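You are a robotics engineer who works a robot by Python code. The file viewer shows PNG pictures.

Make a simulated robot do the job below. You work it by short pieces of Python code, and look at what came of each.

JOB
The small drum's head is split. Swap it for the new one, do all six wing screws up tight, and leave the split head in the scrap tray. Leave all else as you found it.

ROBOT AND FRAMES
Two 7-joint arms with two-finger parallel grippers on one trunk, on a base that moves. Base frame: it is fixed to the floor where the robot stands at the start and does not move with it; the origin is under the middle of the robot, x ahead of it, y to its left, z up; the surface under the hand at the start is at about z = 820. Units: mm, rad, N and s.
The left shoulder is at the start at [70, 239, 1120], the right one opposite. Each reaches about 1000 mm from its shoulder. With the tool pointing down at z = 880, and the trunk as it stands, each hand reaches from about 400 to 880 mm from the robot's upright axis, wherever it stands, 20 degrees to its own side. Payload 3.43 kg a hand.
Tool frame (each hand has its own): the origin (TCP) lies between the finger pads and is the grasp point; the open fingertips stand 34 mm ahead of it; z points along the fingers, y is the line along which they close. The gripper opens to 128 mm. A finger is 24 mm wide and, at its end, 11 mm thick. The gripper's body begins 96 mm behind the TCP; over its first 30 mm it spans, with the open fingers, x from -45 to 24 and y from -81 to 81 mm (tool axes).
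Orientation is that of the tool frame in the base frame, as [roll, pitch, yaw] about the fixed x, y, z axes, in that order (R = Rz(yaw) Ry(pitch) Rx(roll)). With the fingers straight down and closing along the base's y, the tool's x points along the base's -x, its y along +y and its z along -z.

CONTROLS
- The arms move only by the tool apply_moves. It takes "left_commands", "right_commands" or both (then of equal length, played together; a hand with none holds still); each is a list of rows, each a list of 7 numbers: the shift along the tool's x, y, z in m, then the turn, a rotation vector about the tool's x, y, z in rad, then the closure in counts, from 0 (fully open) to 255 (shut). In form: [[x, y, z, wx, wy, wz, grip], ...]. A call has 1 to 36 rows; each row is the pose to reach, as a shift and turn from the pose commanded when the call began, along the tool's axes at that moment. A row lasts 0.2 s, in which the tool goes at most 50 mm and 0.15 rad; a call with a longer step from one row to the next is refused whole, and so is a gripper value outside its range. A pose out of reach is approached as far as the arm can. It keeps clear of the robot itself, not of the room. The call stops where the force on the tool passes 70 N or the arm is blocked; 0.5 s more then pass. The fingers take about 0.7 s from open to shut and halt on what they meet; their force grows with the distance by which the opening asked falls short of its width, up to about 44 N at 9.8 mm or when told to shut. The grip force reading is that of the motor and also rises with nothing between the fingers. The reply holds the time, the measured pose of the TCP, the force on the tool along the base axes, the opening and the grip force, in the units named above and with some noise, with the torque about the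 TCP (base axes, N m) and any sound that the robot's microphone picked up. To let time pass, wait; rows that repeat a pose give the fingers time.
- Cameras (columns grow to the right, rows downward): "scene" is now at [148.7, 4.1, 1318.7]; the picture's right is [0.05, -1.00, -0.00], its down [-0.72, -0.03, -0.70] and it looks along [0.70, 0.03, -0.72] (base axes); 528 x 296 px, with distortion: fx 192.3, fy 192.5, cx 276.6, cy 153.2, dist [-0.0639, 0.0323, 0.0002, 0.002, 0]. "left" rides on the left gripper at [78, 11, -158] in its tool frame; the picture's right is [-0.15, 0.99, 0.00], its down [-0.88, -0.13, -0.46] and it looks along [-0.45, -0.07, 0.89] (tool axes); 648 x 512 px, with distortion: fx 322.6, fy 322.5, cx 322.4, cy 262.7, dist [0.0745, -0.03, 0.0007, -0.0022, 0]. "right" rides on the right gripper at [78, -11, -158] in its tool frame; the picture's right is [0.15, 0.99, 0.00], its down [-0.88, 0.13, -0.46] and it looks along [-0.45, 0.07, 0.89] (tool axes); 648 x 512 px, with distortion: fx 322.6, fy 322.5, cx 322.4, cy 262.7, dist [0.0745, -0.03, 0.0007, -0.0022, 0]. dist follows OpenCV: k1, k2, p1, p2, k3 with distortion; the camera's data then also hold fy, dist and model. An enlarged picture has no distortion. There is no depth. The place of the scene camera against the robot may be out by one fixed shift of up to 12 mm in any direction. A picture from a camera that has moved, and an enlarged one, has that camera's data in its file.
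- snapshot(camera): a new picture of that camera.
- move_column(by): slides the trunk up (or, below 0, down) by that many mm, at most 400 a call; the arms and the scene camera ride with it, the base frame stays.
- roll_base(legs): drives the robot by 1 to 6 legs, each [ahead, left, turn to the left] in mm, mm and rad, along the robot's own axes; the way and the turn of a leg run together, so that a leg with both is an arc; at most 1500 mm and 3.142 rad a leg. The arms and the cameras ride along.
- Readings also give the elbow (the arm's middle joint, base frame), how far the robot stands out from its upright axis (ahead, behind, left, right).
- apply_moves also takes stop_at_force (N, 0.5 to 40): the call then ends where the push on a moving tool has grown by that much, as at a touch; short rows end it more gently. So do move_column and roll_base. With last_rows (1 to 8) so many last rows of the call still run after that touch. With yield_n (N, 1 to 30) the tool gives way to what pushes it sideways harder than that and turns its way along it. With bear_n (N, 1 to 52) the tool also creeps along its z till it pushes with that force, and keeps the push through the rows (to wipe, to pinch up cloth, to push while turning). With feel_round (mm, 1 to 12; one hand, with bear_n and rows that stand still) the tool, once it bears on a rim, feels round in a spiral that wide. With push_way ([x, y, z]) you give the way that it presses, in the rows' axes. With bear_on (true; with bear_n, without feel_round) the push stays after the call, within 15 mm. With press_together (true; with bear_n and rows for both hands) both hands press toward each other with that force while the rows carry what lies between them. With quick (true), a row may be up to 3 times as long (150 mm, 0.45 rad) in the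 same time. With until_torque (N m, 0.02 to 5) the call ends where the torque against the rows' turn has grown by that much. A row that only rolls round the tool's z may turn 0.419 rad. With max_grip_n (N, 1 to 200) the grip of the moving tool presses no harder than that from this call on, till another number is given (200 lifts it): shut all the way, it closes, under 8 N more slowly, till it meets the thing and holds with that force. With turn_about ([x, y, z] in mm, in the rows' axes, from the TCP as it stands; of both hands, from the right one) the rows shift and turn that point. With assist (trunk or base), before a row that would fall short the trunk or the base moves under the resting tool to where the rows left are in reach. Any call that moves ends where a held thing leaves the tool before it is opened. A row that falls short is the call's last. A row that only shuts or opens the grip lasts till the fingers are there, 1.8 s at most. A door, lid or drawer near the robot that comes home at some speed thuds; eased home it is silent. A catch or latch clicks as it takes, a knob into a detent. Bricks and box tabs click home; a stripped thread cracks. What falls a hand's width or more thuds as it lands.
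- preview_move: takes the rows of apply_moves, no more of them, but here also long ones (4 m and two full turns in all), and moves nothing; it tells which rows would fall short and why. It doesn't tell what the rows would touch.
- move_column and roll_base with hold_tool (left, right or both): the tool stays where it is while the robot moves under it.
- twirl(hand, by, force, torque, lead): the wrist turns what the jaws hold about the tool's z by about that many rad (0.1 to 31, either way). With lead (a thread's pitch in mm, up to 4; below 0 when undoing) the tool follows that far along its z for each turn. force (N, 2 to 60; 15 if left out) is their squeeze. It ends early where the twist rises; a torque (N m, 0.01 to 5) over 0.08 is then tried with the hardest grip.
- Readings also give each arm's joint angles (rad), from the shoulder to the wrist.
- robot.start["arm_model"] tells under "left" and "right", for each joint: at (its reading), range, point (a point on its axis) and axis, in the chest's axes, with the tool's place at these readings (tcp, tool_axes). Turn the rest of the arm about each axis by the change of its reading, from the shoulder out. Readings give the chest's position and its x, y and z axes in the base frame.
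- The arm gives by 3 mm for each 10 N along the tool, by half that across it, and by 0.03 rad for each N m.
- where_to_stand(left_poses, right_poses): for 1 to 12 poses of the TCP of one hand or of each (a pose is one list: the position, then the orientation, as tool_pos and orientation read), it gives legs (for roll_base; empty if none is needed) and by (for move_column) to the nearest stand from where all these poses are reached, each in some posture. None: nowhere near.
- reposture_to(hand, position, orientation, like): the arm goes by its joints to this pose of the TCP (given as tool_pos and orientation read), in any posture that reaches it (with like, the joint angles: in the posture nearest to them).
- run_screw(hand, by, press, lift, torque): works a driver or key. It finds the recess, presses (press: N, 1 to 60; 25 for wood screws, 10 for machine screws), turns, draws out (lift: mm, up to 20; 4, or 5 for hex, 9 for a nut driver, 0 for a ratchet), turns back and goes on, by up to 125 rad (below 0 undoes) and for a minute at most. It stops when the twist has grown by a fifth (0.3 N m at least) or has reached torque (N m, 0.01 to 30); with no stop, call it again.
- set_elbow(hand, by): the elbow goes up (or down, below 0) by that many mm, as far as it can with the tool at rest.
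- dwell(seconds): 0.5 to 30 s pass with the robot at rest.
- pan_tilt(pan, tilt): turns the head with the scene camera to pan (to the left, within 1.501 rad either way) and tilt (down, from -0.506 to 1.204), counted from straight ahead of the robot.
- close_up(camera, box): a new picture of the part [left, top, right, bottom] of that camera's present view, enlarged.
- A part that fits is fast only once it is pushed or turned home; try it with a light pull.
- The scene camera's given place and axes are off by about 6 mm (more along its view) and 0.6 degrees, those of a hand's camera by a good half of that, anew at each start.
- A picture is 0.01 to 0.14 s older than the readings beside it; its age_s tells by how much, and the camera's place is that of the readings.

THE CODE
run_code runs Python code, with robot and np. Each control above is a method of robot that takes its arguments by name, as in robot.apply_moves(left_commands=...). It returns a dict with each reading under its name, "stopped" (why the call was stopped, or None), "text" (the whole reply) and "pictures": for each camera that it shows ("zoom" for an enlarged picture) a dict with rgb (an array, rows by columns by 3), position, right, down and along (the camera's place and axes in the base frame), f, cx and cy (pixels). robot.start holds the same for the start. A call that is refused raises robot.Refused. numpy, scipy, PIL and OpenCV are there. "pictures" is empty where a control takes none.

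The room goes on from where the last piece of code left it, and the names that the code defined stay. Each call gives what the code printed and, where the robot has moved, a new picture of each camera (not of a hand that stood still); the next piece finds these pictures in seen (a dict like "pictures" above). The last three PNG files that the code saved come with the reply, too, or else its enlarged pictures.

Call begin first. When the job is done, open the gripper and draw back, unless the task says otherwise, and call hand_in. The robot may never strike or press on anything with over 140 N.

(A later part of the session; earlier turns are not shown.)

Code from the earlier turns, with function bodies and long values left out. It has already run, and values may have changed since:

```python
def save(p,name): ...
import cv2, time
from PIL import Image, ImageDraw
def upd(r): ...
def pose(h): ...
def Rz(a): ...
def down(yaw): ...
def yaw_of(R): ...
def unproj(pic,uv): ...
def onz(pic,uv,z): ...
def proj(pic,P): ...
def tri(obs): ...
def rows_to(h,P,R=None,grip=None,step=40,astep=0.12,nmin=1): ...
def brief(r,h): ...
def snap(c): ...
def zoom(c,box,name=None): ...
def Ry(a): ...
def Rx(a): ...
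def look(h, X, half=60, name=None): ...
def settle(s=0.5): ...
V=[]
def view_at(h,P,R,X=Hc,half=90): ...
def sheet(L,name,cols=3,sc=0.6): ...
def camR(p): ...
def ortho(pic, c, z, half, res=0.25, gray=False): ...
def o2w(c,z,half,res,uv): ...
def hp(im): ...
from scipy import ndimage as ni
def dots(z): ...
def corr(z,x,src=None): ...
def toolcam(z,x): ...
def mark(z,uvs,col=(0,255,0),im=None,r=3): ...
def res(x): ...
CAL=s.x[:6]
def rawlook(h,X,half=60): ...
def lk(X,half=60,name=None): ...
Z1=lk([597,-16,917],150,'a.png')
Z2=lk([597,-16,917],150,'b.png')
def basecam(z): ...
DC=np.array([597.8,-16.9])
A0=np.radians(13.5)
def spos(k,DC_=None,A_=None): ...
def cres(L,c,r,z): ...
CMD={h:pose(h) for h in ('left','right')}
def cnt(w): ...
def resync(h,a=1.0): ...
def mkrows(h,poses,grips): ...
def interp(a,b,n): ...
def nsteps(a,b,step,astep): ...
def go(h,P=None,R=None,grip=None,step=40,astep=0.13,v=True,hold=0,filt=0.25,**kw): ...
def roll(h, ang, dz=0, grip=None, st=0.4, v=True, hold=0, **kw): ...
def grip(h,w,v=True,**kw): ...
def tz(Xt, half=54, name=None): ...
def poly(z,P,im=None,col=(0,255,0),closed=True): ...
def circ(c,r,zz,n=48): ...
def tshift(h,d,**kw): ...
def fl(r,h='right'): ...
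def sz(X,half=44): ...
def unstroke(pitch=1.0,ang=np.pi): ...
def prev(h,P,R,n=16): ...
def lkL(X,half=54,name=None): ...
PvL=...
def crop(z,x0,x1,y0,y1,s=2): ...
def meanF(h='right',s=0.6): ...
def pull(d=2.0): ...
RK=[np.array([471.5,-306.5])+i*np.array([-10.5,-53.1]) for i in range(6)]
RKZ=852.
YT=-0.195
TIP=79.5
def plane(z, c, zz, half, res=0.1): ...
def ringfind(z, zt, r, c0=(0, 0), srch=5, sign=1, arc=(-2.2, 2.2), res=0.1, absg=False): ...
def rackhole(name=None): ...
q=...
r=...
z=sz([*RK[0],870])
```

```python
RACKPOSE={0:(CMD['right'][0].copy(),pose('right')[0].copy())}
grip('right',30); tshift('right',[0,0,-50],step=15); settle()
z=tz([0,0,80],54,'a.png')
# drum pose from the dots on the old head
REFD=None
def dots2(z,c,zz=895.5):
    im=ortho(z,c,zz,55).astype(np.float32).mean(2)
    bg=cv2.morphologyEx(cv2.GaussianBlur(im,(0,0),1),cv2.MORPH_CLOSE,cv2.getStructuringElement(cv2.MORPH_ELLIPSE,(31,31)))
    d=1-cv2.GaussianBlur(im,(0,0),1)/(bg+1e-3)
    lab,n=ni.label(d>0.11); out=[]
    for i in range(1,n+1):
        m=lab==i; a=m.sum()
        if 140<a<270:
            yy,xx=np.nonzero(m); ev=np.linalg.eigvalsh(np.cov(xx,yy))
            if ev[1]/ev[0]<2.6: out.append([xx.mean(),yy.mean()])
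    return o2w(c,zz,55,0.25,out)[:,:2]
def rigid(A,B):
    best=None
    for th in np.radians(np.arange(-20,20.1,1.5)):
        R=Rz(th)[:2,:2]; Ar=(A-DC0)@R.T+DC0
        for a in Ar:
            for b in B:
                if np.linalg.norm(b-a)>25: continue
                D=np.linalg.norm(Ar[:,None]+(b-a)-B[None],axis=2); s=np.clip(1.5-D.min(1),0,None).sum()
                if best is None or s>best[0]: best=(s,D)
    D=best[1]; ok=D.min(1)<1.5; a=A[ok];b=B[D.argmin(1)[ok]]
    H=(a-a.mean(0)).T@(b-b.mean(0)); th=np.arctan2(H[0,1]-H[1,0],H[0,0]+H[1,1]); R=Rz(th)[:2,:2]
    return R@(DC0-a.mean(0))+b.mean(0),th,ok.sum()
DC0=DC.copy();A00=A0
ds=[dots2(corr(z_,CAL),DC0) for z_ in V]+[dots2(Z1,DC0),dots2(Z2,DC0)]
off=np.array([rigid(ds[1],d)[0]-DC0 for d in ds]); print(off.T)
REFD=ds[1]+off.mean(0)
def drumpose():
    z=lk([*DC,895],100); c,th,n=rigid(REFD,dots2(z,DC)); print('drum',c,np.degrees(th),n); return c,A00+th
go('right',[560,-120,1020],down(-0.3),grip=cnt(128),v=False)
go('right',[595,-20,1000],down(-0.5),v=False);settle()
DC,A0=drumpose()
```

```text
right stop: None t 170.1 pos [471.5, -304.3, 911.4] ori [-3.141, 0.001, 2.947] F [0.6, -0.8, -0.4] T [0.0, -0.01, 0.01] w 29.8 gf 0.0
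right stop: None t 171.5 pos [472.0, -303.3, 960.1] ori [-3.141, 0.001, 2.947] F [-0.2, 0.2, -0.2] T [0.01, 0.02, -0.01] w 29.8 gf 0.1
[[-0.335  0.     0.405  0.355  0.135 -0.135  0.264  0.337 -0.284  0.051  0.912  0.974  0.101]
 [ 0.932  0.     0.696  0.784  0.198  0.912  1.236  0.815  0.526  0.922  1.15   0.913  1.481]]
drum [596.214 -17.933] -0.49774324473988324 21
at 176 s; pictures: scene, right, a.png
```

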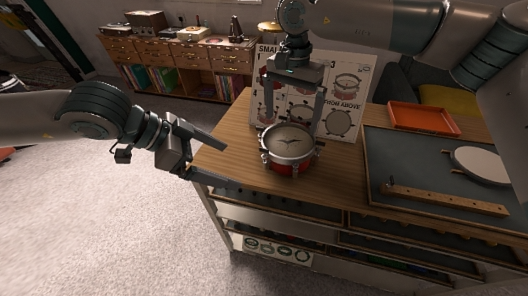

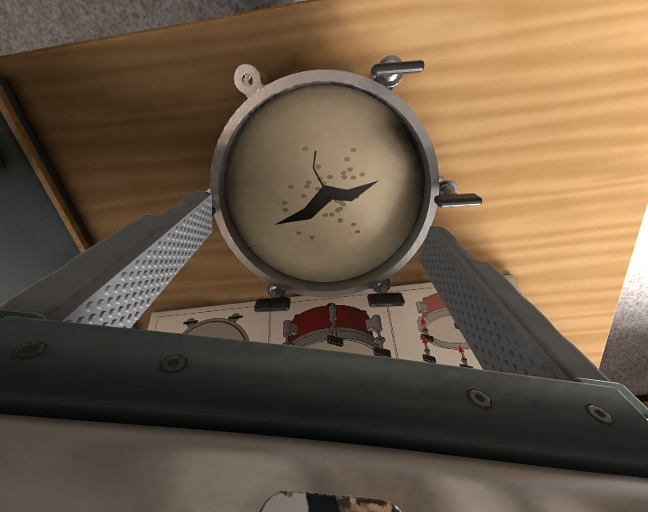

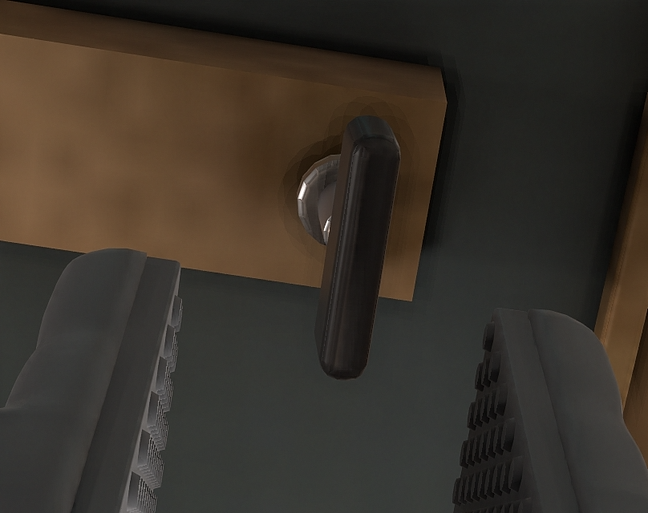

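```python
from scipy.optimize import minimize
_s=np.array([[np.cos(a)*np.cos(b),np.sin(a)*np.cos(b),np.sin(b)] for a in np.linspace(0,2*np.pi,12,endpoint=False) for b in np.linspace(-np.pi/2,np.pi/2,7)])
def wingpts(L=28,Wd=6,H=14,rr=2.0):
    c=np.array([[x,y,z] for x in (-L/2+rr,L/2-rr) for y in (-Wd/2+rr,Wd/2-rr) for z in (rr,H-rr)])
    return (c[:,None]+rr*_s[None]).reshape(-1,3)
WP=wingpts()
def wingsil(z,x,y,th,zt):
    P=WP@Rz(th).T+[x,y,zt]-z['position']
    C=np.stack([P@z['right'],P@z['down'],P@z['along']],1); uv=C[:,:2]/C[:,2:]*z['f']+[z['cx'],z['cy']]
    h=cv2.convexHull(uv.astype(np.float32))[:,0]; h=np.vstack([h,h[:1]]); s=np.r_[0,np.cumsum(np.linalg.norm(np.diff(h,axis=0),axis=1))]
    t=np.linspace(0,s[-1],100,endpoint=False); q=np.c_[np.interp(t,s,h[:,0]),np.interp(t,s,h[:,1])]
    d=np.roll(q,-1,0)-np.roll(q,1,0); n=np.c_[d[:,1],-d[:,0]]; n/=np.linalg.norm(n,axis=1,keepdims=True)
    if ((q-q.mean(0))*n).sum()<0: n=-n
    return q,n
def wingfind(z,zt,srch=4,ths=(-0.15,-0.075,0,0.075,0.15),c0=(0,0)):
    rgb=z['rgb'].astype(np.float32); g=cv2.GaussianBlur(np.log(rgb[...,0]+8),(0,0),1.2)
    def smp(p): return ni.map_coordinates(g,[p[...,1],p[...,0]],order=1,mode='nearest')
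    def score(q,n):
        d=smp(q+3*n)-smp(q-3*n); w=1+2*np.abs(n[:,1]); return (np.clip(d,-0.1,0.35)*w).sum(-1)/w.sum()
    cand=[]
    for th in ths:
        q,n=wingsil(z,*c0,th,zt); dx=wingsil(z,c0[0]+1,c0[1],th,zt)[0].mean(0)-q.mean(0); dy=wingsil(z,c0[0],c0[1]+1,th,zt)[0].mean(0)-q.mean(0)
        X,Y=np.meshgrid(np.arange(-srch,srch+.01,.3),np.arange(-srch,srch+.01,.3)); X=X.ravel();Y=Y.ravel()
        s=score(q[None]+(X[:,None]*dx+Y[:,None]*dy)[:,None],n); k=s.argmax(); cand.append((s[k],c0[0]+X[k],c0[1]+Y[k],th))
    b=max(cand)
    o=minimize(lambda p:-score(*wingsil(z,p[0],p[1],p[2]/15,zt)),[b[1],b[2],b[3]*15],method='Nelder-Mead',options=dict(xatol=.03,fatol=1e-4,initial_simplex=np.array([b[1],b[2],b[3]*15])+np.vstack([np.zeros(3),np.eye(3)*.4])))
    x,y,th=o.x[0],o.x[1],o.x[2]/15
    im=z['rgb'].copy(); cv2.polylines(im,[np.round(wingsil(z,x,y,th,zt)[0]*16).astype(np.int32)],True,(0,255,0),1,cv2.LINE_AA,4)
    return np.array([x,y,th]),-o.fun,im
def zest(h='right'): return 0.5*(pose(h)[0][2]+CMD[h][0][2])
def seewing(ztop,**kw):
    zt=zest()-ztop; z=tz([0,0,zt+7]); return wingfind(z,zt,**kw)
def align(ztop,tol=0.5,n=3,**kw):
    for i in range(n):
        settle(); w,s,im=seewing(ztop,**kw); print('wing',w,round(s,2))
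        if (np.hypot(*w[:2])<tol and abs(w[2])<0.03) or i==n-1: break
        p,R=CMD['right']; go('right',p+R@[w[0],w[1],0],R@Rz(w[2]),filt=0,v=False)
    return w,im
WY=-1.827+(A0-A00)
go('right',[*spos('E'),975],down(WY),grip=cnt(40),v=False)
go('right',[*spos('E'),945.5],step=10,stop_at_force=5)
w,im=align(925); Image.fromarray(im).save('a.png')
```

```text
right stop: None t 180.4 pos [691.3, 5.3, 946.9] ori [-3.138, 0.005, 1.312] F [0.6, 0.4, 0.1] T [0.02, 0.01, -0.02] w 39.8 gf 0.1
wing [-0.456 -0.039  0.051] 0.25
wing [ 1.71 -0.01 -0.02] 0.3
wing [-1.309 -0.365  0.002] 0.29
at 183 s; pictures: scene, right, a.png
```

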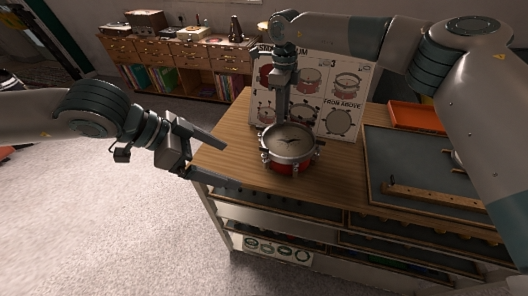

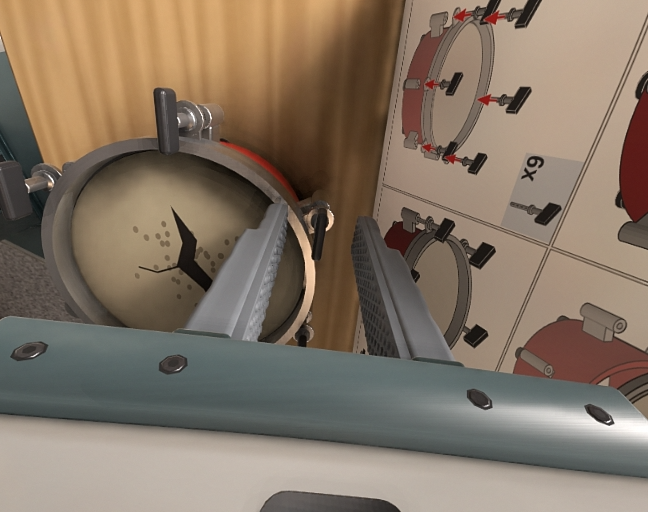

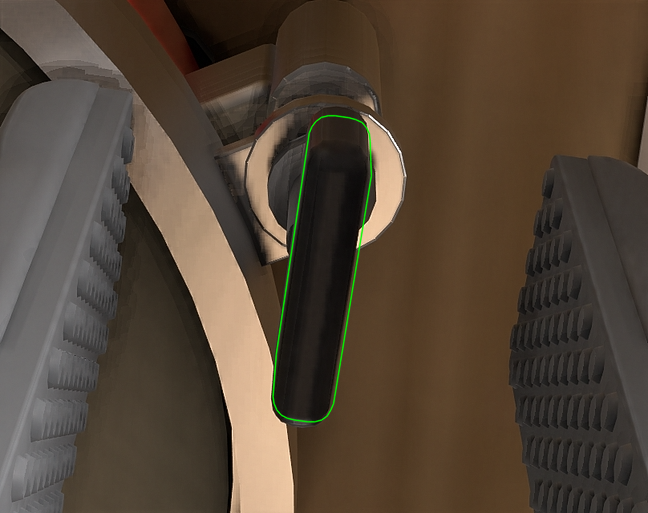

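```python
zt=zest()-925; z=tz([0,0,zt+7])
for L_,H_,rr in [(28,14,2),(28,14,1.2),(28,15,1.5),(29,14,1.5),(29,15,2),(30,14,2),(30,15,2)]:
    WP=wingpts(L_,6,H_,rr); w,s,im=wingfind(z,zt); print(L_,H_,rr,w,round(s,3))
WP=wingpts(29,6,14,1.8)
def align(ztop,tol=0.6,n=3,**kw):
    for i in range(n):
        settle(); w,s,im=seewing(ztop,**kw); print('wing',w,round(s,2))
        if (np.hypot(*w[:2])<tol and abs(w[2])<0.04) or i==n-1: break
        k=1.0 if np.hypot(*w[:2])>2.5 else 0.7
        p,R=CMD['right']; go('right',p+R@[k*w[0],k*w[1],0],R@Rz(w[2]*0.8),filt=0,v=False)
    return w,im
w,im=align(925); Image.fromarray(im).save('a.png')
r=grip('right',0)
for i in range(4): r=roll('right',-0.1,hold=2,until_torque=0.8)
```

```text
28 14 2 [-1.308 -0.366  0.003] 0.285
28 14 1.2 [-0.731 -0.4    0.004] 0.271
28 15 1.5 [-1.022 -0.384  0.003] 0.282
29 14 1.5 [-0.587 -0.369  0.005] 0.262
29 15 2 [-0.954 -0.375 -0.   ] 0.281
30 14 2 [-1.35  -0.392  0.001] 0.265
30 15 2 [-1.805 -0.366  0.001] 0.259
wing [-0.74  -0.461 -0.001] 0.3
wing [-0.051  0.292  0.019] 0.27
right stop: None t 185.2 pos [690.4, 4.5, 945.7] ori [3.141, -0.002, 1.271] F [-0.3, 0.1, 1.0] T [-0.02, 0.0, 0.04] w 4.7 gf 44.0
right stop: None t 185.9 pos [690.3, 4.5, 945.7] ori [-3.139, -0.002, 1.362] F [-1.3, 0.8, -0.3] T [0.01, -0.01, -0.27] w 4.7 gf 43.4
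right stop: None t 186.6 pos [690.3, 4.6, 945.7] ori [-3.141, -0.002, 1.467] F [-1.2, 0.4, -0.3] T [0.06, -0.01, -0.2] w 4.7 gf 44.4
right stop: None t 187.3 pos [690.2, 4.6, 945.8] ori [-3.139, -0.002, 1.572] F [-1.0, 0.6, -0.6] T [0.05, -0.04, -0.19] w 4.7 gf 44.5
right stop: None t 188.0 pos [690.1, 4.6, 945.8] ori [-3.14, -0.001, 1.67] F [-0.7, -1.0, 0.1] T [0.02, -0.01, -0.11] w 4.7 gf 44.2
at 188 s; pictures: scene, right, a.png
```

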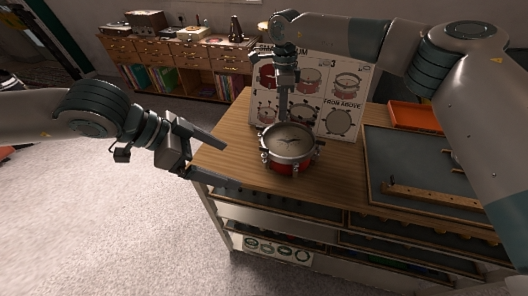

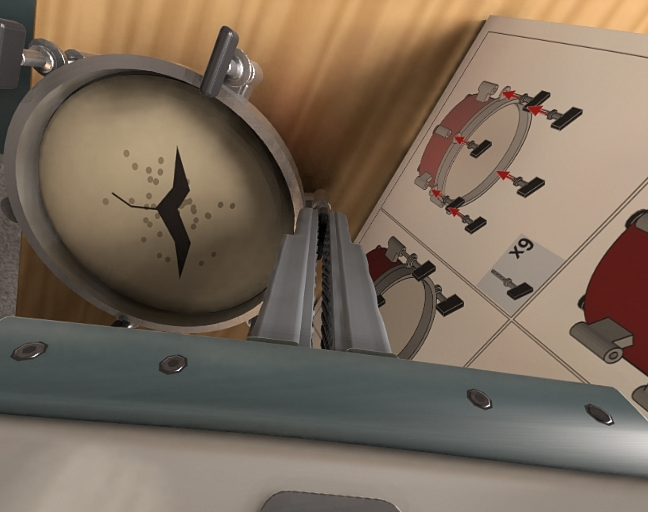

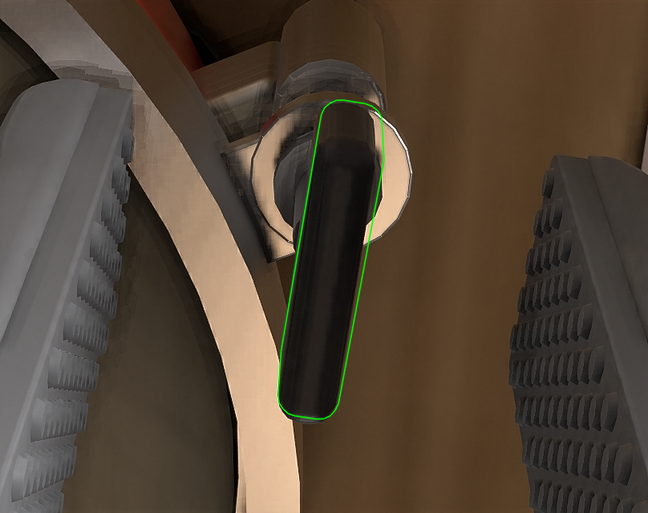

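```python
def turnout(first_test=5,maxn=12):
    a=0.45-yaw_of(CMD['right'][1])
    r=roll('right',-a,dz=-a/2/np.pi,st=0.3,hold=2,v=False); print(fl(r))
    for n in range(1,maxn+1):
        unstroke(1.0)
        if n>=first_test:
            tshift('right',[0,0,-3],step=1.5,v=False); f,_=meanF(s=0.8); print('stroke',n,'pull',f)
            if f[2]>-0.9:
                tshift('right',[0,0,-2],step=1.5,v=False); f,_=meanF(s=0.8); print('   more',f)
                if f[2]>-0.9: return True
                tshift('right',[0,0,2],step=1.5,v=False)
            tshift('right',[0,0,3],step=1.5,v=False)
    return False
ok=turnout(); print(ok)
z=sz([*spos('E'),900]); save(z,'a.png')
```

```text
F[-0.7, 0.1, -0.1] T[0.02, 0.04, -0.05] z946.0 w4.7
None F[2.0, 0.9, 0.4] T[0.0, -0.11, -0.02] z947.5 w4.8
None F[2.9, 1.8, 0.3] T[0.0, 0.04, -0.03] z946.9 w4.7
None F[-0.4, 0.1, 0.3] T[0.03, -0.05, -0.05] z948.3 w4.6
None F[3.0, -0.2, 1.2] T[-0.01, -0.03, -0.02] z949.5 w4.7
None F[2.8, 1.3, 0.1] T[0.01, -0.02, -0.02] z948.4 w4.9
stroke 5 pull [-0.5  0.3 -5.4]
None F[2.8, 0.9, 2.6] T[0.02, -0.05, -0.01] z949.9 w4.5
stroke 6 pull [-0.2 -0.7 -5.8]
None F[5.2, 1.9, 0.7] T[0.05, -0.02, -0.02] z951.1 w4.7
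stroke 7 pull [ 0.2  0.2 -5.3]
None F[2.5, 2.2, -1.3] T[0.11, -0.12, 0.0] z950.7 w4.4
stroke 8 pull [0.  0.3 0.1]
   more [ 0.  -0.7  0.4]
True
at 245 s; pictures: scene, right, a.png
```

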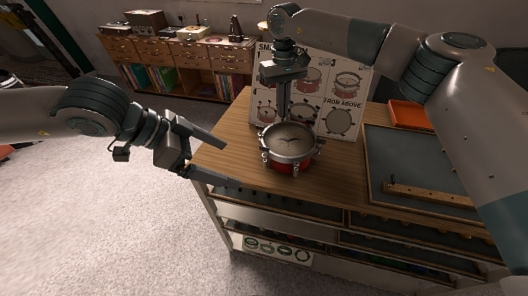

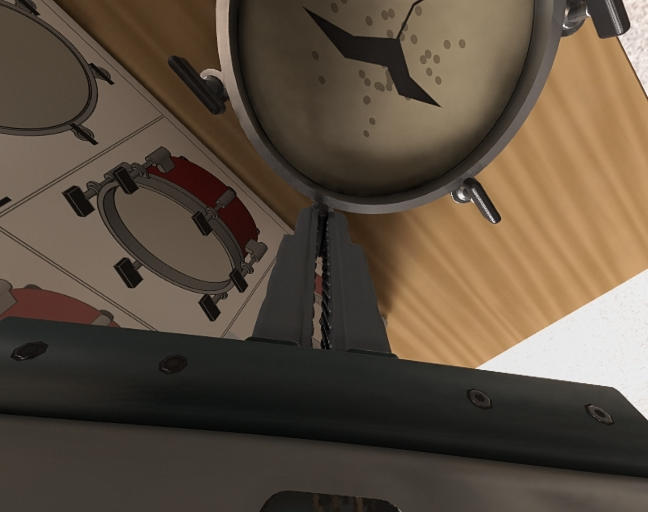

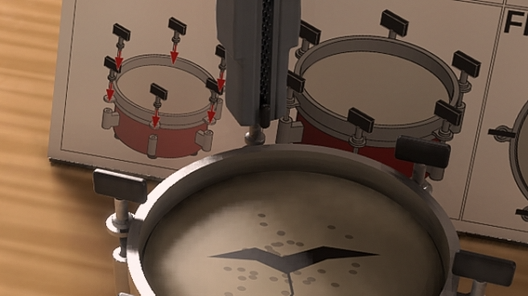

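```python
def liftout():
    r=tshift('right',[0,0,-32],step=4,stop_at_force=3,v=False)
    if r['stopped']: brief(r,'right'); return False
    tshift('right',[0,0,-25],v=False); return True
def tipfind(z):
    # the screw's tip is grey; find its leading arc and its flanks
    rgb=z['rgb'].astype(np.float32); zz=dict(z)
    sat=(rgb[...,0]-rgb[...,2])/(rgb[...,0]+rgb[...,2]+10)
    zz['rgb']=np.repeat(np.clip(20*np.exp(sat*4),0,255)[...,None],3,2)
    return ringfind(zz,TIP,2.5,srch=3,arc=(-1.45,1.45))
def torack(i):
    go('right',[(CMD['right'][0][0]+RK[i][0])/2,-200,1010],down(0),v=False)
    go('right',[*RK[i],RKZ+TIP+28],down(YT),v=False);settle()
    z=tz([0,0,TIP-10]); tip,s=tipfind(z); q=rackhole(); print('tip',tip,s,'hole',q)
    im=poly(z,circ(tip,2.5,TIP),None,(255,0,0))
    d=q[0]-tip; tshift('right',[d[0],d[1],20],step=10,v=False);settle()
    for k in range(4):
        q=rackhole('b.png'); d=q[0]-tip; print(d,round(q[1],2))
        if np.linalg.norm(d)<0.5: break
        tshift('right',[0.7*d[0],0.7*d[1],0],v=False);settle()
    Image.fromarray(im).save('a.png')
    return np.linalg.norm(d)<0.8 and q[1]>0.25
if liftout(): print(torack(1))
```

```text
tip [ 1.9 -0.1] 0.4986092905907032 hole (array([-0.3,  1.7]), np.float64(0.48881369186567164), 3.35)
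[-5.5  2.4] 0.37
[-5.5  2.4] 0.38
[-5.5  2.4] 0.36
[-5.7  2.3] 0.32
False
at 258 s; pictures: scene, right, b.png, a.png
```

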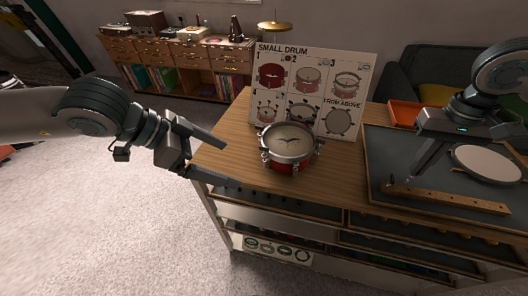

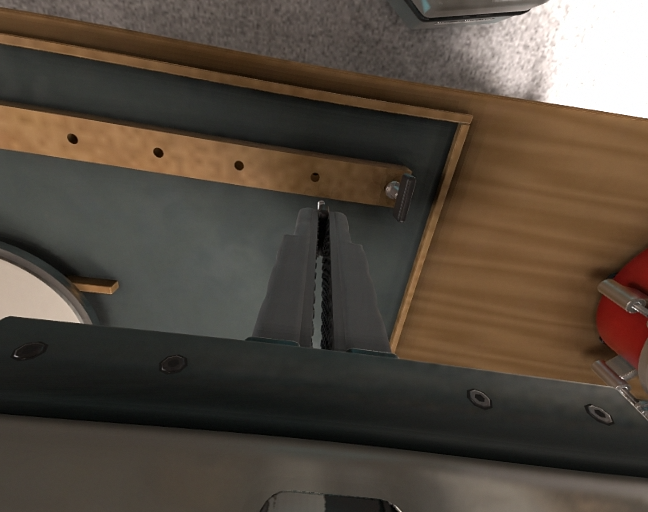

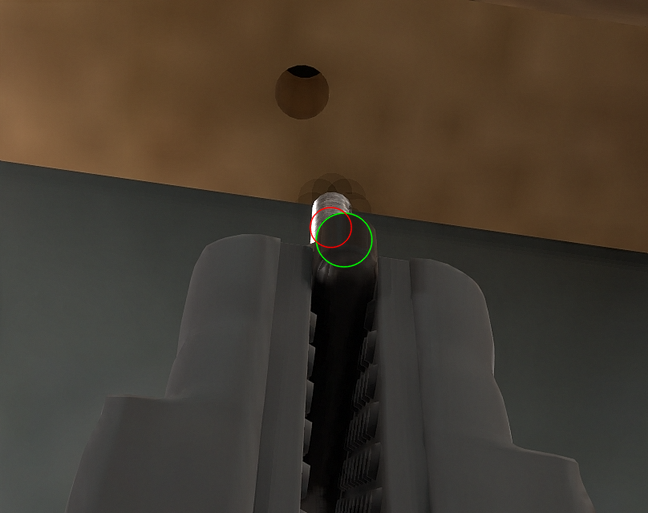

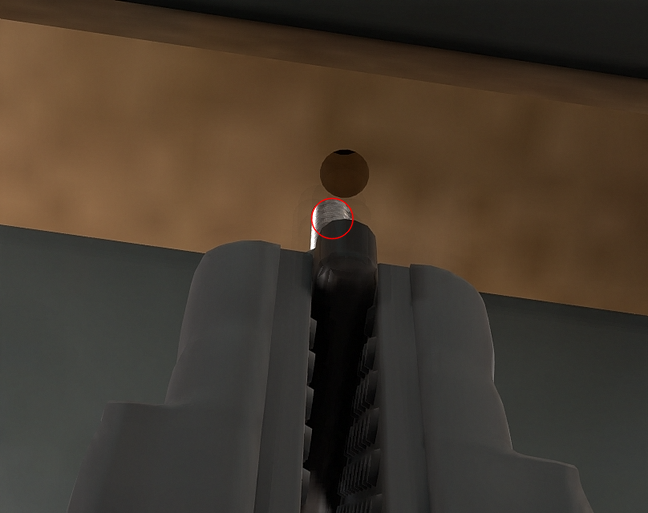

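```python
def ringfind(z,zt,r,c0=(0,0),srch=5,sign=1,arc=(-2.2,2.2),res=0.1,absg=False,mask=None):
    half=srch+r+2
    im,X,Y=plane(z,c0,zt,half,res); g=cv2.GaussianBlur(np.log(im.astype(np.float32).mean(2)+8),(0,0),0.15/res)
    gx=-cv2.Sobel(g,cv2.CV_32F,0,1); gy=cv2.Sobel(g,cv2.CV_32F,1,0)
    if mask is not None:
        mk=plane({**z,'rgb':mask.astype(np.float32)},c0,zt,half,res)[0]>0.5; gx[mk]=0;gy[mk]=0
    n=g.shape[0]; m=int(srch/res); sc_=np.zeros((2*m+1,2*m+1))
    A=np.linspace(arc[0],arc[1],48)
    for a in A:
        d=(gx*np.cos(a)+gy*np.sin(a))*sign
        d=np.minimum(np.abs(d),0.5) if absg else np.clip(d,-0.3,0.5)
        i=int(round(n/2-0.5-r*np.cos(a)/res)); j=int(round(n/2-0.5+r*np.sin(a)/res))
        sc_+=d[i-m:i+m+1,j-m:j+m+1]
    sc_=cv2.GaussianBlur(sc_/len(A),(0,0),1); i,j=np.unravel_index(sc_.argmax(),sc_.shape)
    return np.array([c0[0]-(i-m)*res,c0[1]+(j-m)*res]),sc_.max()
def screwmask(z,tip,dil=4):
    m=np.zeros(z['rgb'].shape[:2],np.uint8)
    for P in (np.vstack([circ(tip,2.5,TIP),circ(tip,2.5,TIP-30)]), WP+[tip[0],tip[1],18], np.array([[x,y,zz] for x in (-12,12) for y in (-14,14) for zz in (34,10)])):
        cv2.fillConvexPoly(m,cv2.convexHull(np.round(proj(z,P)).astype(np.int32)),1)
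    return ni.binary_dilation(m,iterations=dil)
def rackhole(tip,name=None,srch=5):
    zt=zest()-RKZ
    z=tz([0,0,zt-20]); best=ringfind(z,zt,3.25,c0=tip,srch=srch,mask=screwmask(z,tip))
    if name:
        o=poly(z,circ(best[0],3.25,zt)); o=poly(z,circ(tip,2.5,TIP),o,(255,0,0)); Image.fromarray(o).save(name)
    return best
def overrack(i):
    go('right',[*RK[i],RKZ+TIP+28],down(YT),v=False);settle()
    z=tz([0,0,TIP-10]); tip,s=tipfind(z); q=rackhole(tip,'a.png'); print('tip',tip,s,'hole',q)
    d=q[0]-tip; tshift('right',[d[0],d[1],19],step=10,v=False);settle()
    for k in range(4):
        q=rackhole(tip,'b.png',3); d=q[0]-tip; print(d,round(q[1],2))
        if np.linalg.norm(d)<0.5 or q[1]<0.15: break
        tshift('right',[0.7*d[0],0.7*d[1],0],v=False);settle()
    return np.linalg.norm(d)<0.8 and q[1]>0.2
def torack(i):
    go('right',[(CMD['right'][0][0]+RK[i][0])/2,-200,1010],down(0),v=False)
    return overrack(i)
def putin(i):
    r=tshift('right',[0,0,16],step=3,stop_at_force=3,v=False)
    if r['stopped']: brief(r,'right'); return False
    r=go('right',[*CMD['right'][0][:2],910.5],step=3,stop_at_force=4,filt=0)
    if pose('right')[0][2]>916: return False
    RACKPOSE[i]=(CMD['right'][0].copy(),pose('right')[0].copy())
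    grip('right',30,v=False); tshift('right',[0,0,-50],step=15,v=False); return True
if overrack(1): print(putin(1))
```

```text
tip [ 1.9 -0.1] 0.4984933451135018 hole (array([1.5, 1.2]), np.float64(0.4900841409644553))
[-0.4 -0.1] 0.31
right stop: stopped in row 5 (right hand): the force on the tool changed by as much as was asked; the commanded pose now lies on the row's line, as far along as the tool got t 264.3 pos [461.0, -358.9, 911.6] ori [3.137, 0.003, 2.945] F [0.4, -0.4, -0.5] T [0.03, -0.02, -0.01] w 4.4 gf 43.9
True
at 266 s; pictures: scene, right, a.png, b.png
```

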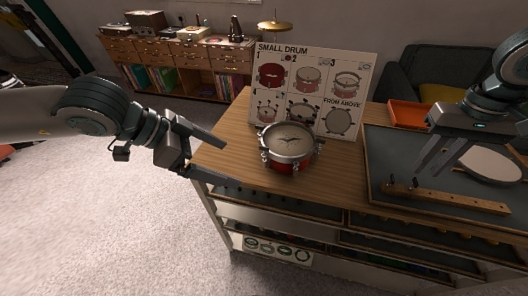

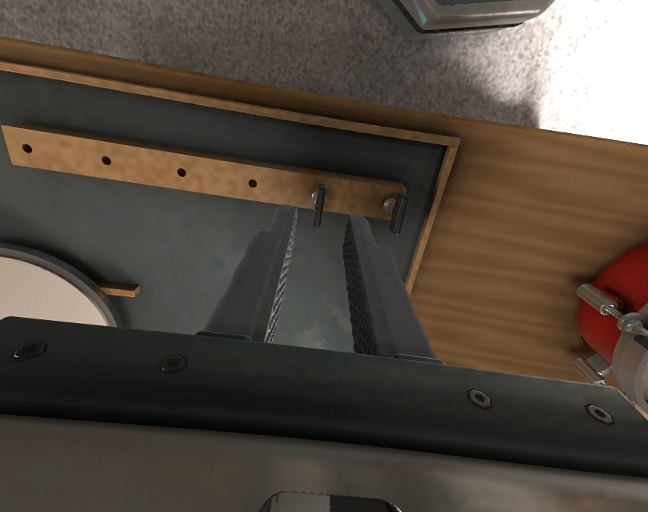

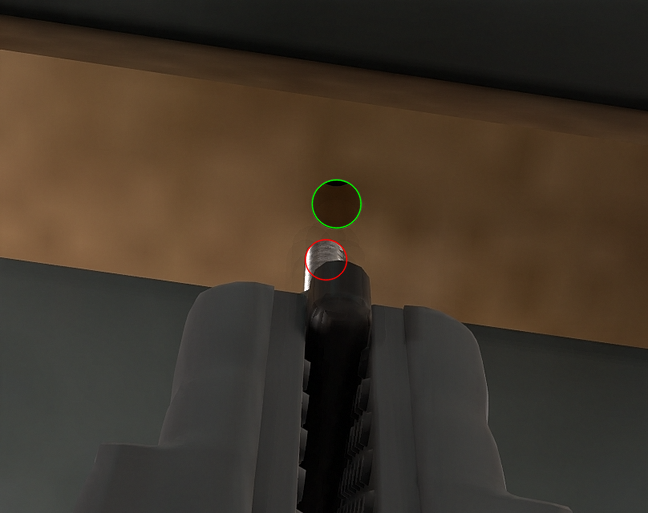

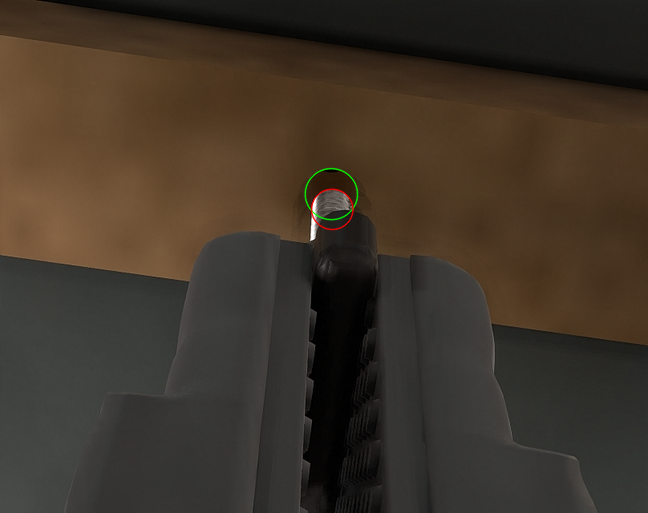

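```python
go('left',PvL+[-10,60,20],v=False)
def approach(k):
    global DC,A0
    go('right',[540,-200,1020],down(-0.3),grip=cnt(128),v=False)
    go('right',[DC[0],DC[1],1000],down(-0.5),v=False);settle()
    DC,A0=drumpose()
    go('right',[*spos(k),975],down(-1.86+(A0-A00)),grip=cnt(40),v=False)
    r=go('right',[*spos(k),945],step=10,stop_at_force=5,v=False)
    if r['stopped']: brief(r,'right'); return False
    w,im=align(925); Image.fromarray(im).save('c.png')
    return np.hypot(*w[:2])<1.3 and abs(w[2])<0.08
def breakloose():
    grip('right',0,v=False)
    for i in range(4):
        r=roll('right',-0.1,hold=2,until_torque=0.8,v=False); print(fl(r))
        if r['stopped']: return False
    return abs(r['right_torque'][2])<0.25
def remove(k,i):
    return approach(k) and breakloose() and turnout(8) and liftout() and torack(i) and putin(i)
print(remove('C',2))
```

```text
drum [596.328 -18.635] 0.3276831131170661 20
wing [0.068 2.208 0.007] 0.2
wing [0.801 0.78  0.01 ] 0.21
wing [ 0.47  -0.33   0.005] 0.22
F[0.5, -1.2, 2.9] T[0.03, 0.0, -0.3] z946.7 w4.7
F[0.1, -0.9, 1.9] T[0.04, -0.03, -0.22] z946.8 w4.7
F[-0.5, -0.2, 2.9] T[0.07, 0.0, -0.17] z946.8 w4.7
F[0.1, 0.7, 3.7] T[0.01, 0.0, -0.1] z946.8 w4.7
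F[-0.3, 0.1, 2.4] T[0.02, 0.01, -0.04] z947.0 w4.7
None F[-1.2, 0.7, -0.7] T[0.05, 0.05, -0.03] z946.7 w4.7
None F[-1.3, 1.2, 0.4] T[0.06, -0.05, -0.04] z946.8 w4.5
None F[-1.4, 0.5, -0.1] T[0.02, -0.04, 0.02] z947.2 w4.7
None F[-2.0, 0.5, -1.0] T[-0.01, 0.02, 0.01] z947.7 w4.6
None F[-1.0, 1.1, -0.7] T[0.04, 0.0, -0.02] z948.2 w4.6
None F[-3.1, 1.2, 0.6] T[0.1, -0.04, -0.04] z948.1 w4.6
None F[-0.1, 1.8, 0.4] T[0.01, 0.04, -0.06] z949.4 w4.7
None F[-2.4, -1.3, 0.7] T[-0.07, 0.1, 0.0] z950.1 w5.0
stroke 8 pull [-0.2  0.1  0.2]
   more [ 0.  -0.3 -0.2]
tip [-0.9 -0.1] 0.4992218081232819 hole (array([0.7, 2.7]), np.float64(0.49460973253106993))
[ 0.  -1.6] 0.42
[ 0.2 -0.3] 0.45
right stop: stopped in row 5 (right hand): the force on the tool changed by as much as was asked; the commanded pose now lies on the row's line, as far along as the tool got t 344.8 pos [449.0, -411.6, 932.5] ori [3.14, -0.003, 2.942] F [-0.2, -0.1, -0.9] T [0.02, 0.0, -0.03] w 5.0 gf 44.1
False
at 345 s; pictures: scene, right, left, c.png, a.png, b.png
```

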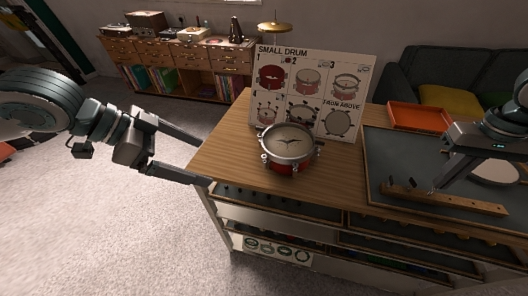

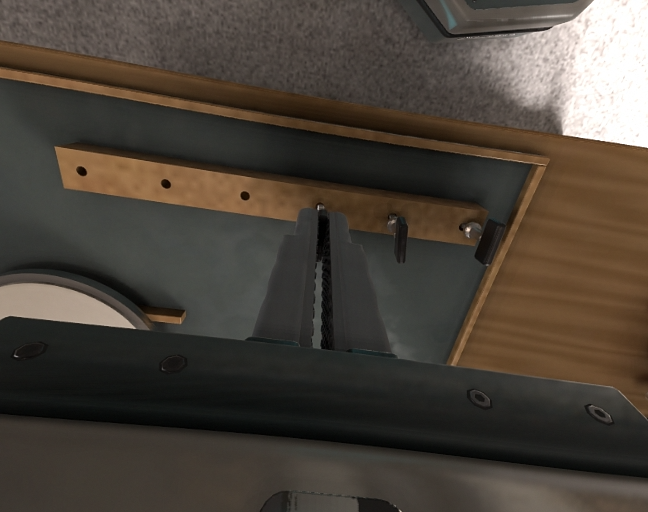

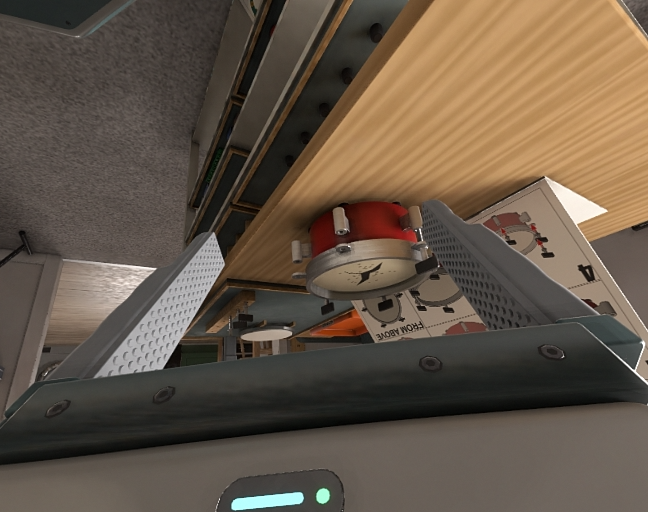

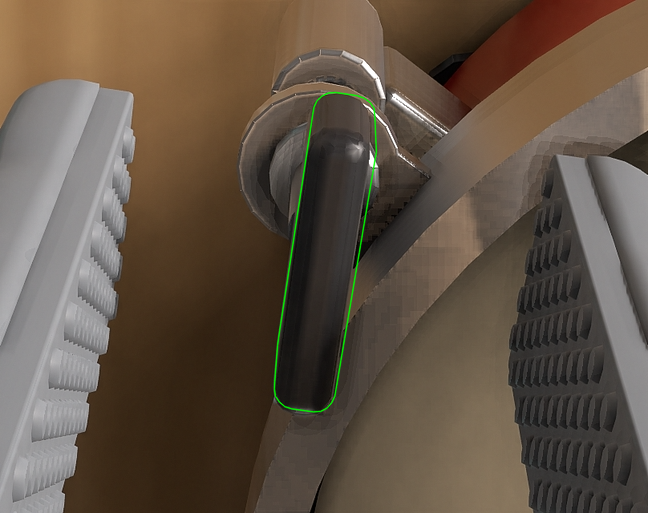

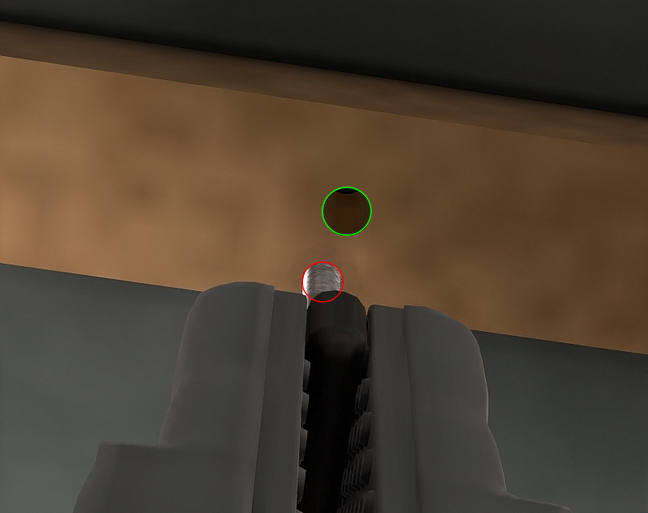

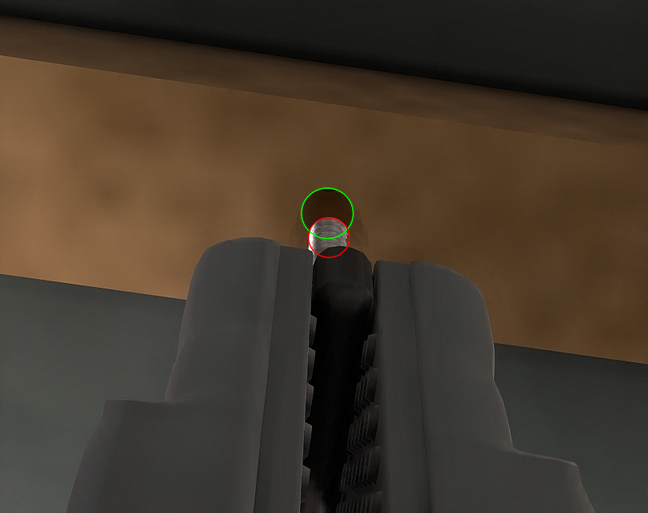

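```python
z=tz([0,0,TIP-10]); tip,s=tipfind(z); print(tip,s)
q=rackhole(tip,'a.png',3); print(q)
Image.fromarray(cv2.resize(np.clip(z['rgb'][120:300,240:420].astype(float)*2,0,255).astype(np.uint8),None,fx=4,fy=4,interpolation=cv2.INTER_CUBIC)).save('b.png')
```

```text
[-0.9 -0.2] 0.49956525397485674
(array([-0.6, -0.9]), np.float64(0.3413198882309942))
at 345 s; pictures: a.png, b.png
```

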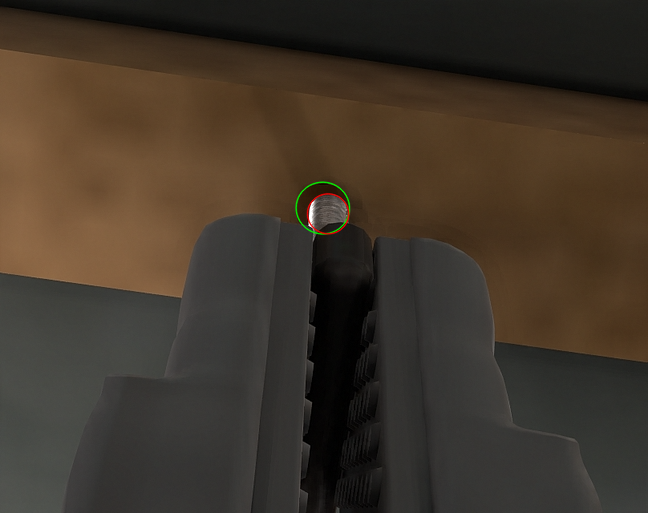

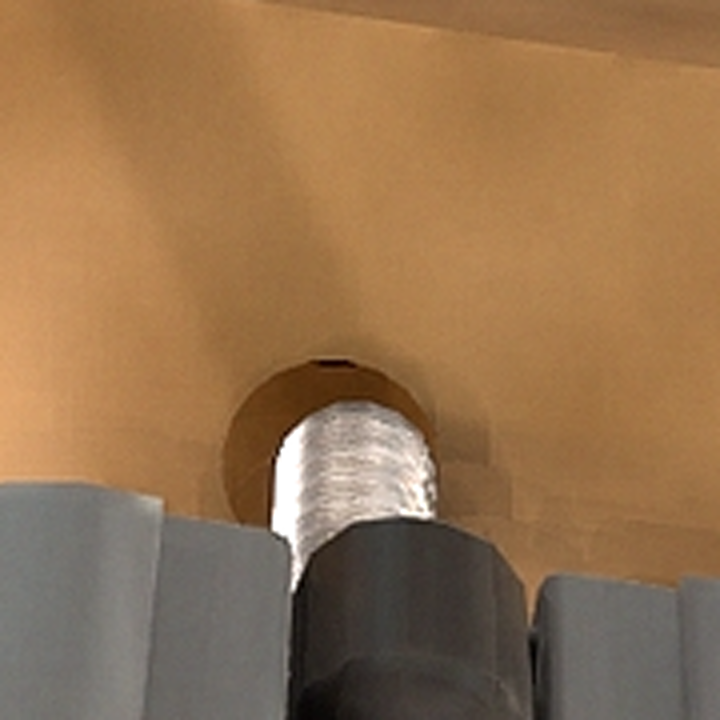

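```python
def putin(i):
    for k in range(5):
        r=go('right',[*CMD['right'][0][:2],924],step=2.5,stop_at_force=3,filt=0,v=False)
        if not r['stopped']: break
        z=tz([0,0,TIP-10]); tip,s=tipfind(z); q=rackhole(tip,'a.png',3); d=q[0]-tip; print('retry',pose('right')[0],d,q[1])
        if q[1]<0.15: return False
        tshift('right',[d[0],d[1],-0.5],v=False)
    else: return False
    r=go('right',[*CMD['right'][0][:2],911],step=3,stop_at_force=4,filt=0)
    if pose('right')[0][2]>916: return False
    RACKPOSE[i]=(CMD['right'][0].copy(),pose('right')[0].copy())
    grip('right',30,v=False); tshift('right',[0,0,-50],step=15,v=False); return True
tshift('right',[0.4,-0.7,0],v=False)
ok=putin(2); print(ok)
if ok: print(remove('F',3))
```

```text
right stop: None t 348.0 pos [447.5, -411.5, 911.4] ori [3.14, -0.005, 2.942] F [-0.6, -1.1, 1.7] T [-0.06, 0.01, 0.01] w 5.0 gf 44.2
True
drum [598.166 -18.197] -0.09264392053261315 21
wing [ 0.972  1.558 -0.021] 0.3
wing [-0.157  0.816 -0.007] 0.31
wing [-0.59  -0.193 -0.007] 0.3
F[2.0, 1.3, -0.7] T[0.0, -0.04, -0.33] z945.6 w5.2
F[0.2, 1.4, 1.0] T[-0.15, -0.05, -0.25] z945.6 w5.2
F[-0.2, 2.6, 0.4] T[0.02, -0.04, -0.18] z945.6 w5.2
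F[-1.1, 2.9, -0.7] T[0.04, 0.0, -0.11] z945.7 w5.2
F[-0.8, 0.4, -0.1] T[0.04, -0.03, -0.04] z944.4 w5.1
None F[2.8, -2.3, 0.1] T[0.02, -0.07, -0.01] z945.5 w5.1
None F[2.9, -1.7, -0.2] T[0.02, -0.04, -0.03] z946.8 w5.1
None F[0.1, -1.5, -0.8] T[-0.03, 0.14, -0.06] z946.0 w5.3
None F[2.9, -2.9, -1.1] T[-0.05, -0.03, -0.08] z947.4 w5.3
None F[2.1, -2.6, 0.2] T[0.07, 0.0, -0.01] z947.2 w5.4
None F[0.4, -1.5, -0.3] T[-0.04, -0.06, -0.03] z947.0 w5.2
None F[2.4, -2.0, 0.8] T[0.02, -0.03, -0.02] z947.8 w5.3
None F[-1.9, -2.1, 1.4] T[-0.11, 0.04, 0.0] z949.3 w4.6
stroke 8 pull [-0.2 -1.1 -1.2]
None F[2.0, 2.3, -0.6] T[0.03, -0.11, 0.0] z949.4 w4.7
stroke 9 pull [0.  0.4 0. ]
   more [-0.7 -0.2 -0.6]
tip [2.6 0. ] 0.4977997085312023 hole (array([ 0.8, -0.4]), np.float64(0.4966126375543075))
[0.3 0.1] 0.47
right stop: None t 433.9 pos [440.6, -465.5, 911.1] ori [3.134, -0.002, 2.95] F [0.2, -0.9, 0.1] T [-0.02, -0.01, 0.0] w 4.7 gf 43.9
True
at 436 s; pictures: scene, right, c.png, a.png, b.png
```

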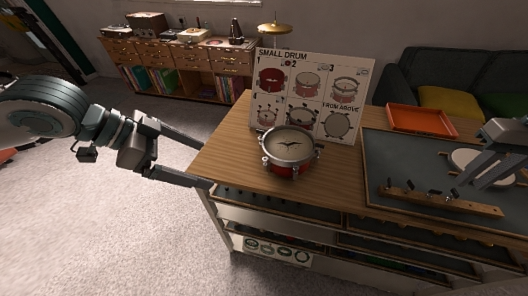

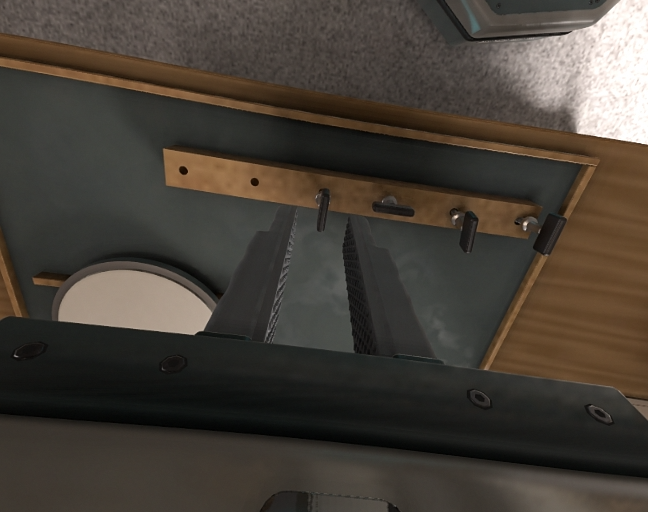

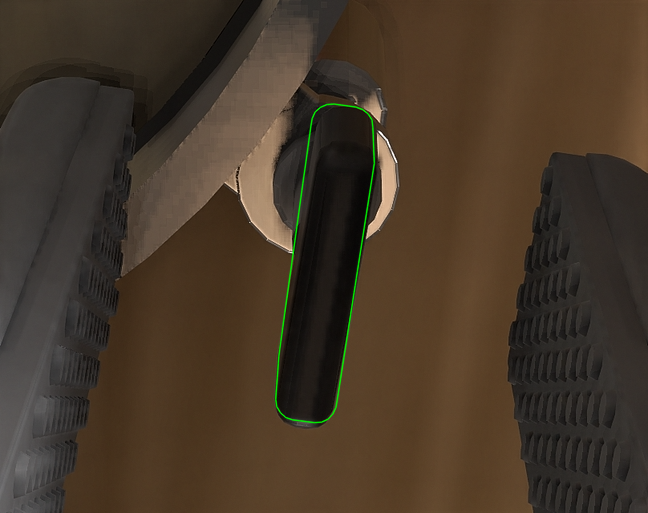

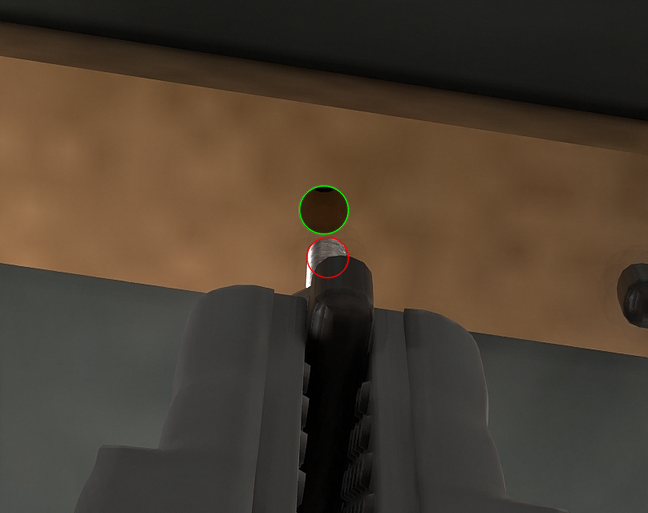

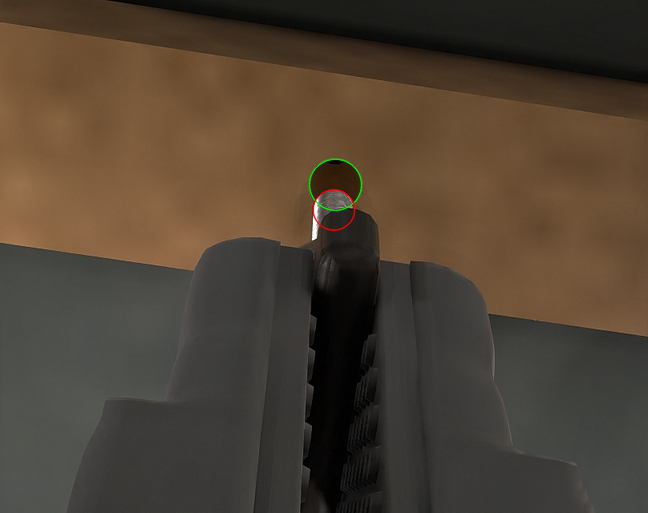

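```python
print(remove('D',4))
```

```text
drum [597.102 -19.222] 0.152951908473451 21
wing [-1.305  1.657 -0.014] 0.25
wing [-0.381  0.238  0.001] 0.23
F[-0.1, 0.8, 0.2] T[0.0, -0.05, -0.29] z943.3 w5.2
F[-1.2, 0.6, -0.7] T[0.05, -0.01, -0.25] z944.3 w5.2
F[-0.7, 1.1, -0.9] T[0.0, 0.01, -0.14] z943.1 w5.4
F[-1.5, 0.2, 0.6] T[0.01, 0.01, -0.09] z943.1 w5.4
F[-1.7, -3.0, 0.2] T[0.0, -0.04, -0.04] z944.9 w5.4
None F[0.0, 3.9, -0.7] T[0.08, -0.06, -0.01] z944.8 w5.5
None F[-0.8, 0.0, 0.2] T[0.04, -0.04, -0.07] z945.1 w5.3
None F[0.6, 3.4, 0.2] T[0.09, -0.03, -0.04] z945.7 w5.5
None F[0.0, 1.1, 0.6] T[0.03, -0.01, -0.04] z946.0 w5.1
None F[0.3, 0.1, -2.1] T[0.17, 0.01, 0.03] z946.0 w5.2
None F[0.6, 2.2, -1.4] T[0.13, -0.04, 0.01] z948.0 w5.2
None F[0.6, 4.3, -0.3] T[0.05, -0.08, -0.02] z947.9 w5.3
None F[0.2, -0.2, 1.0] T[0.0, 0.0, -0.01] z948.4 w4.9
stroke 8 pull [0.1 0.  0.1]
   more [ 0.3 -0.7 -0.4]
tip [0. 3.] 0.25456367388562556 hole (array([-1.3,  6.5]), np.float64(0.15672644644820954))
[-2.1 -0.5] 0.22
[-3.  -0.8] 0.18
[-2.7 -0.9] 0.18
[-0.7 -0.7] 0.13
False
at 513 s; pictures: scene, right, c.png, a.png, b.png
```

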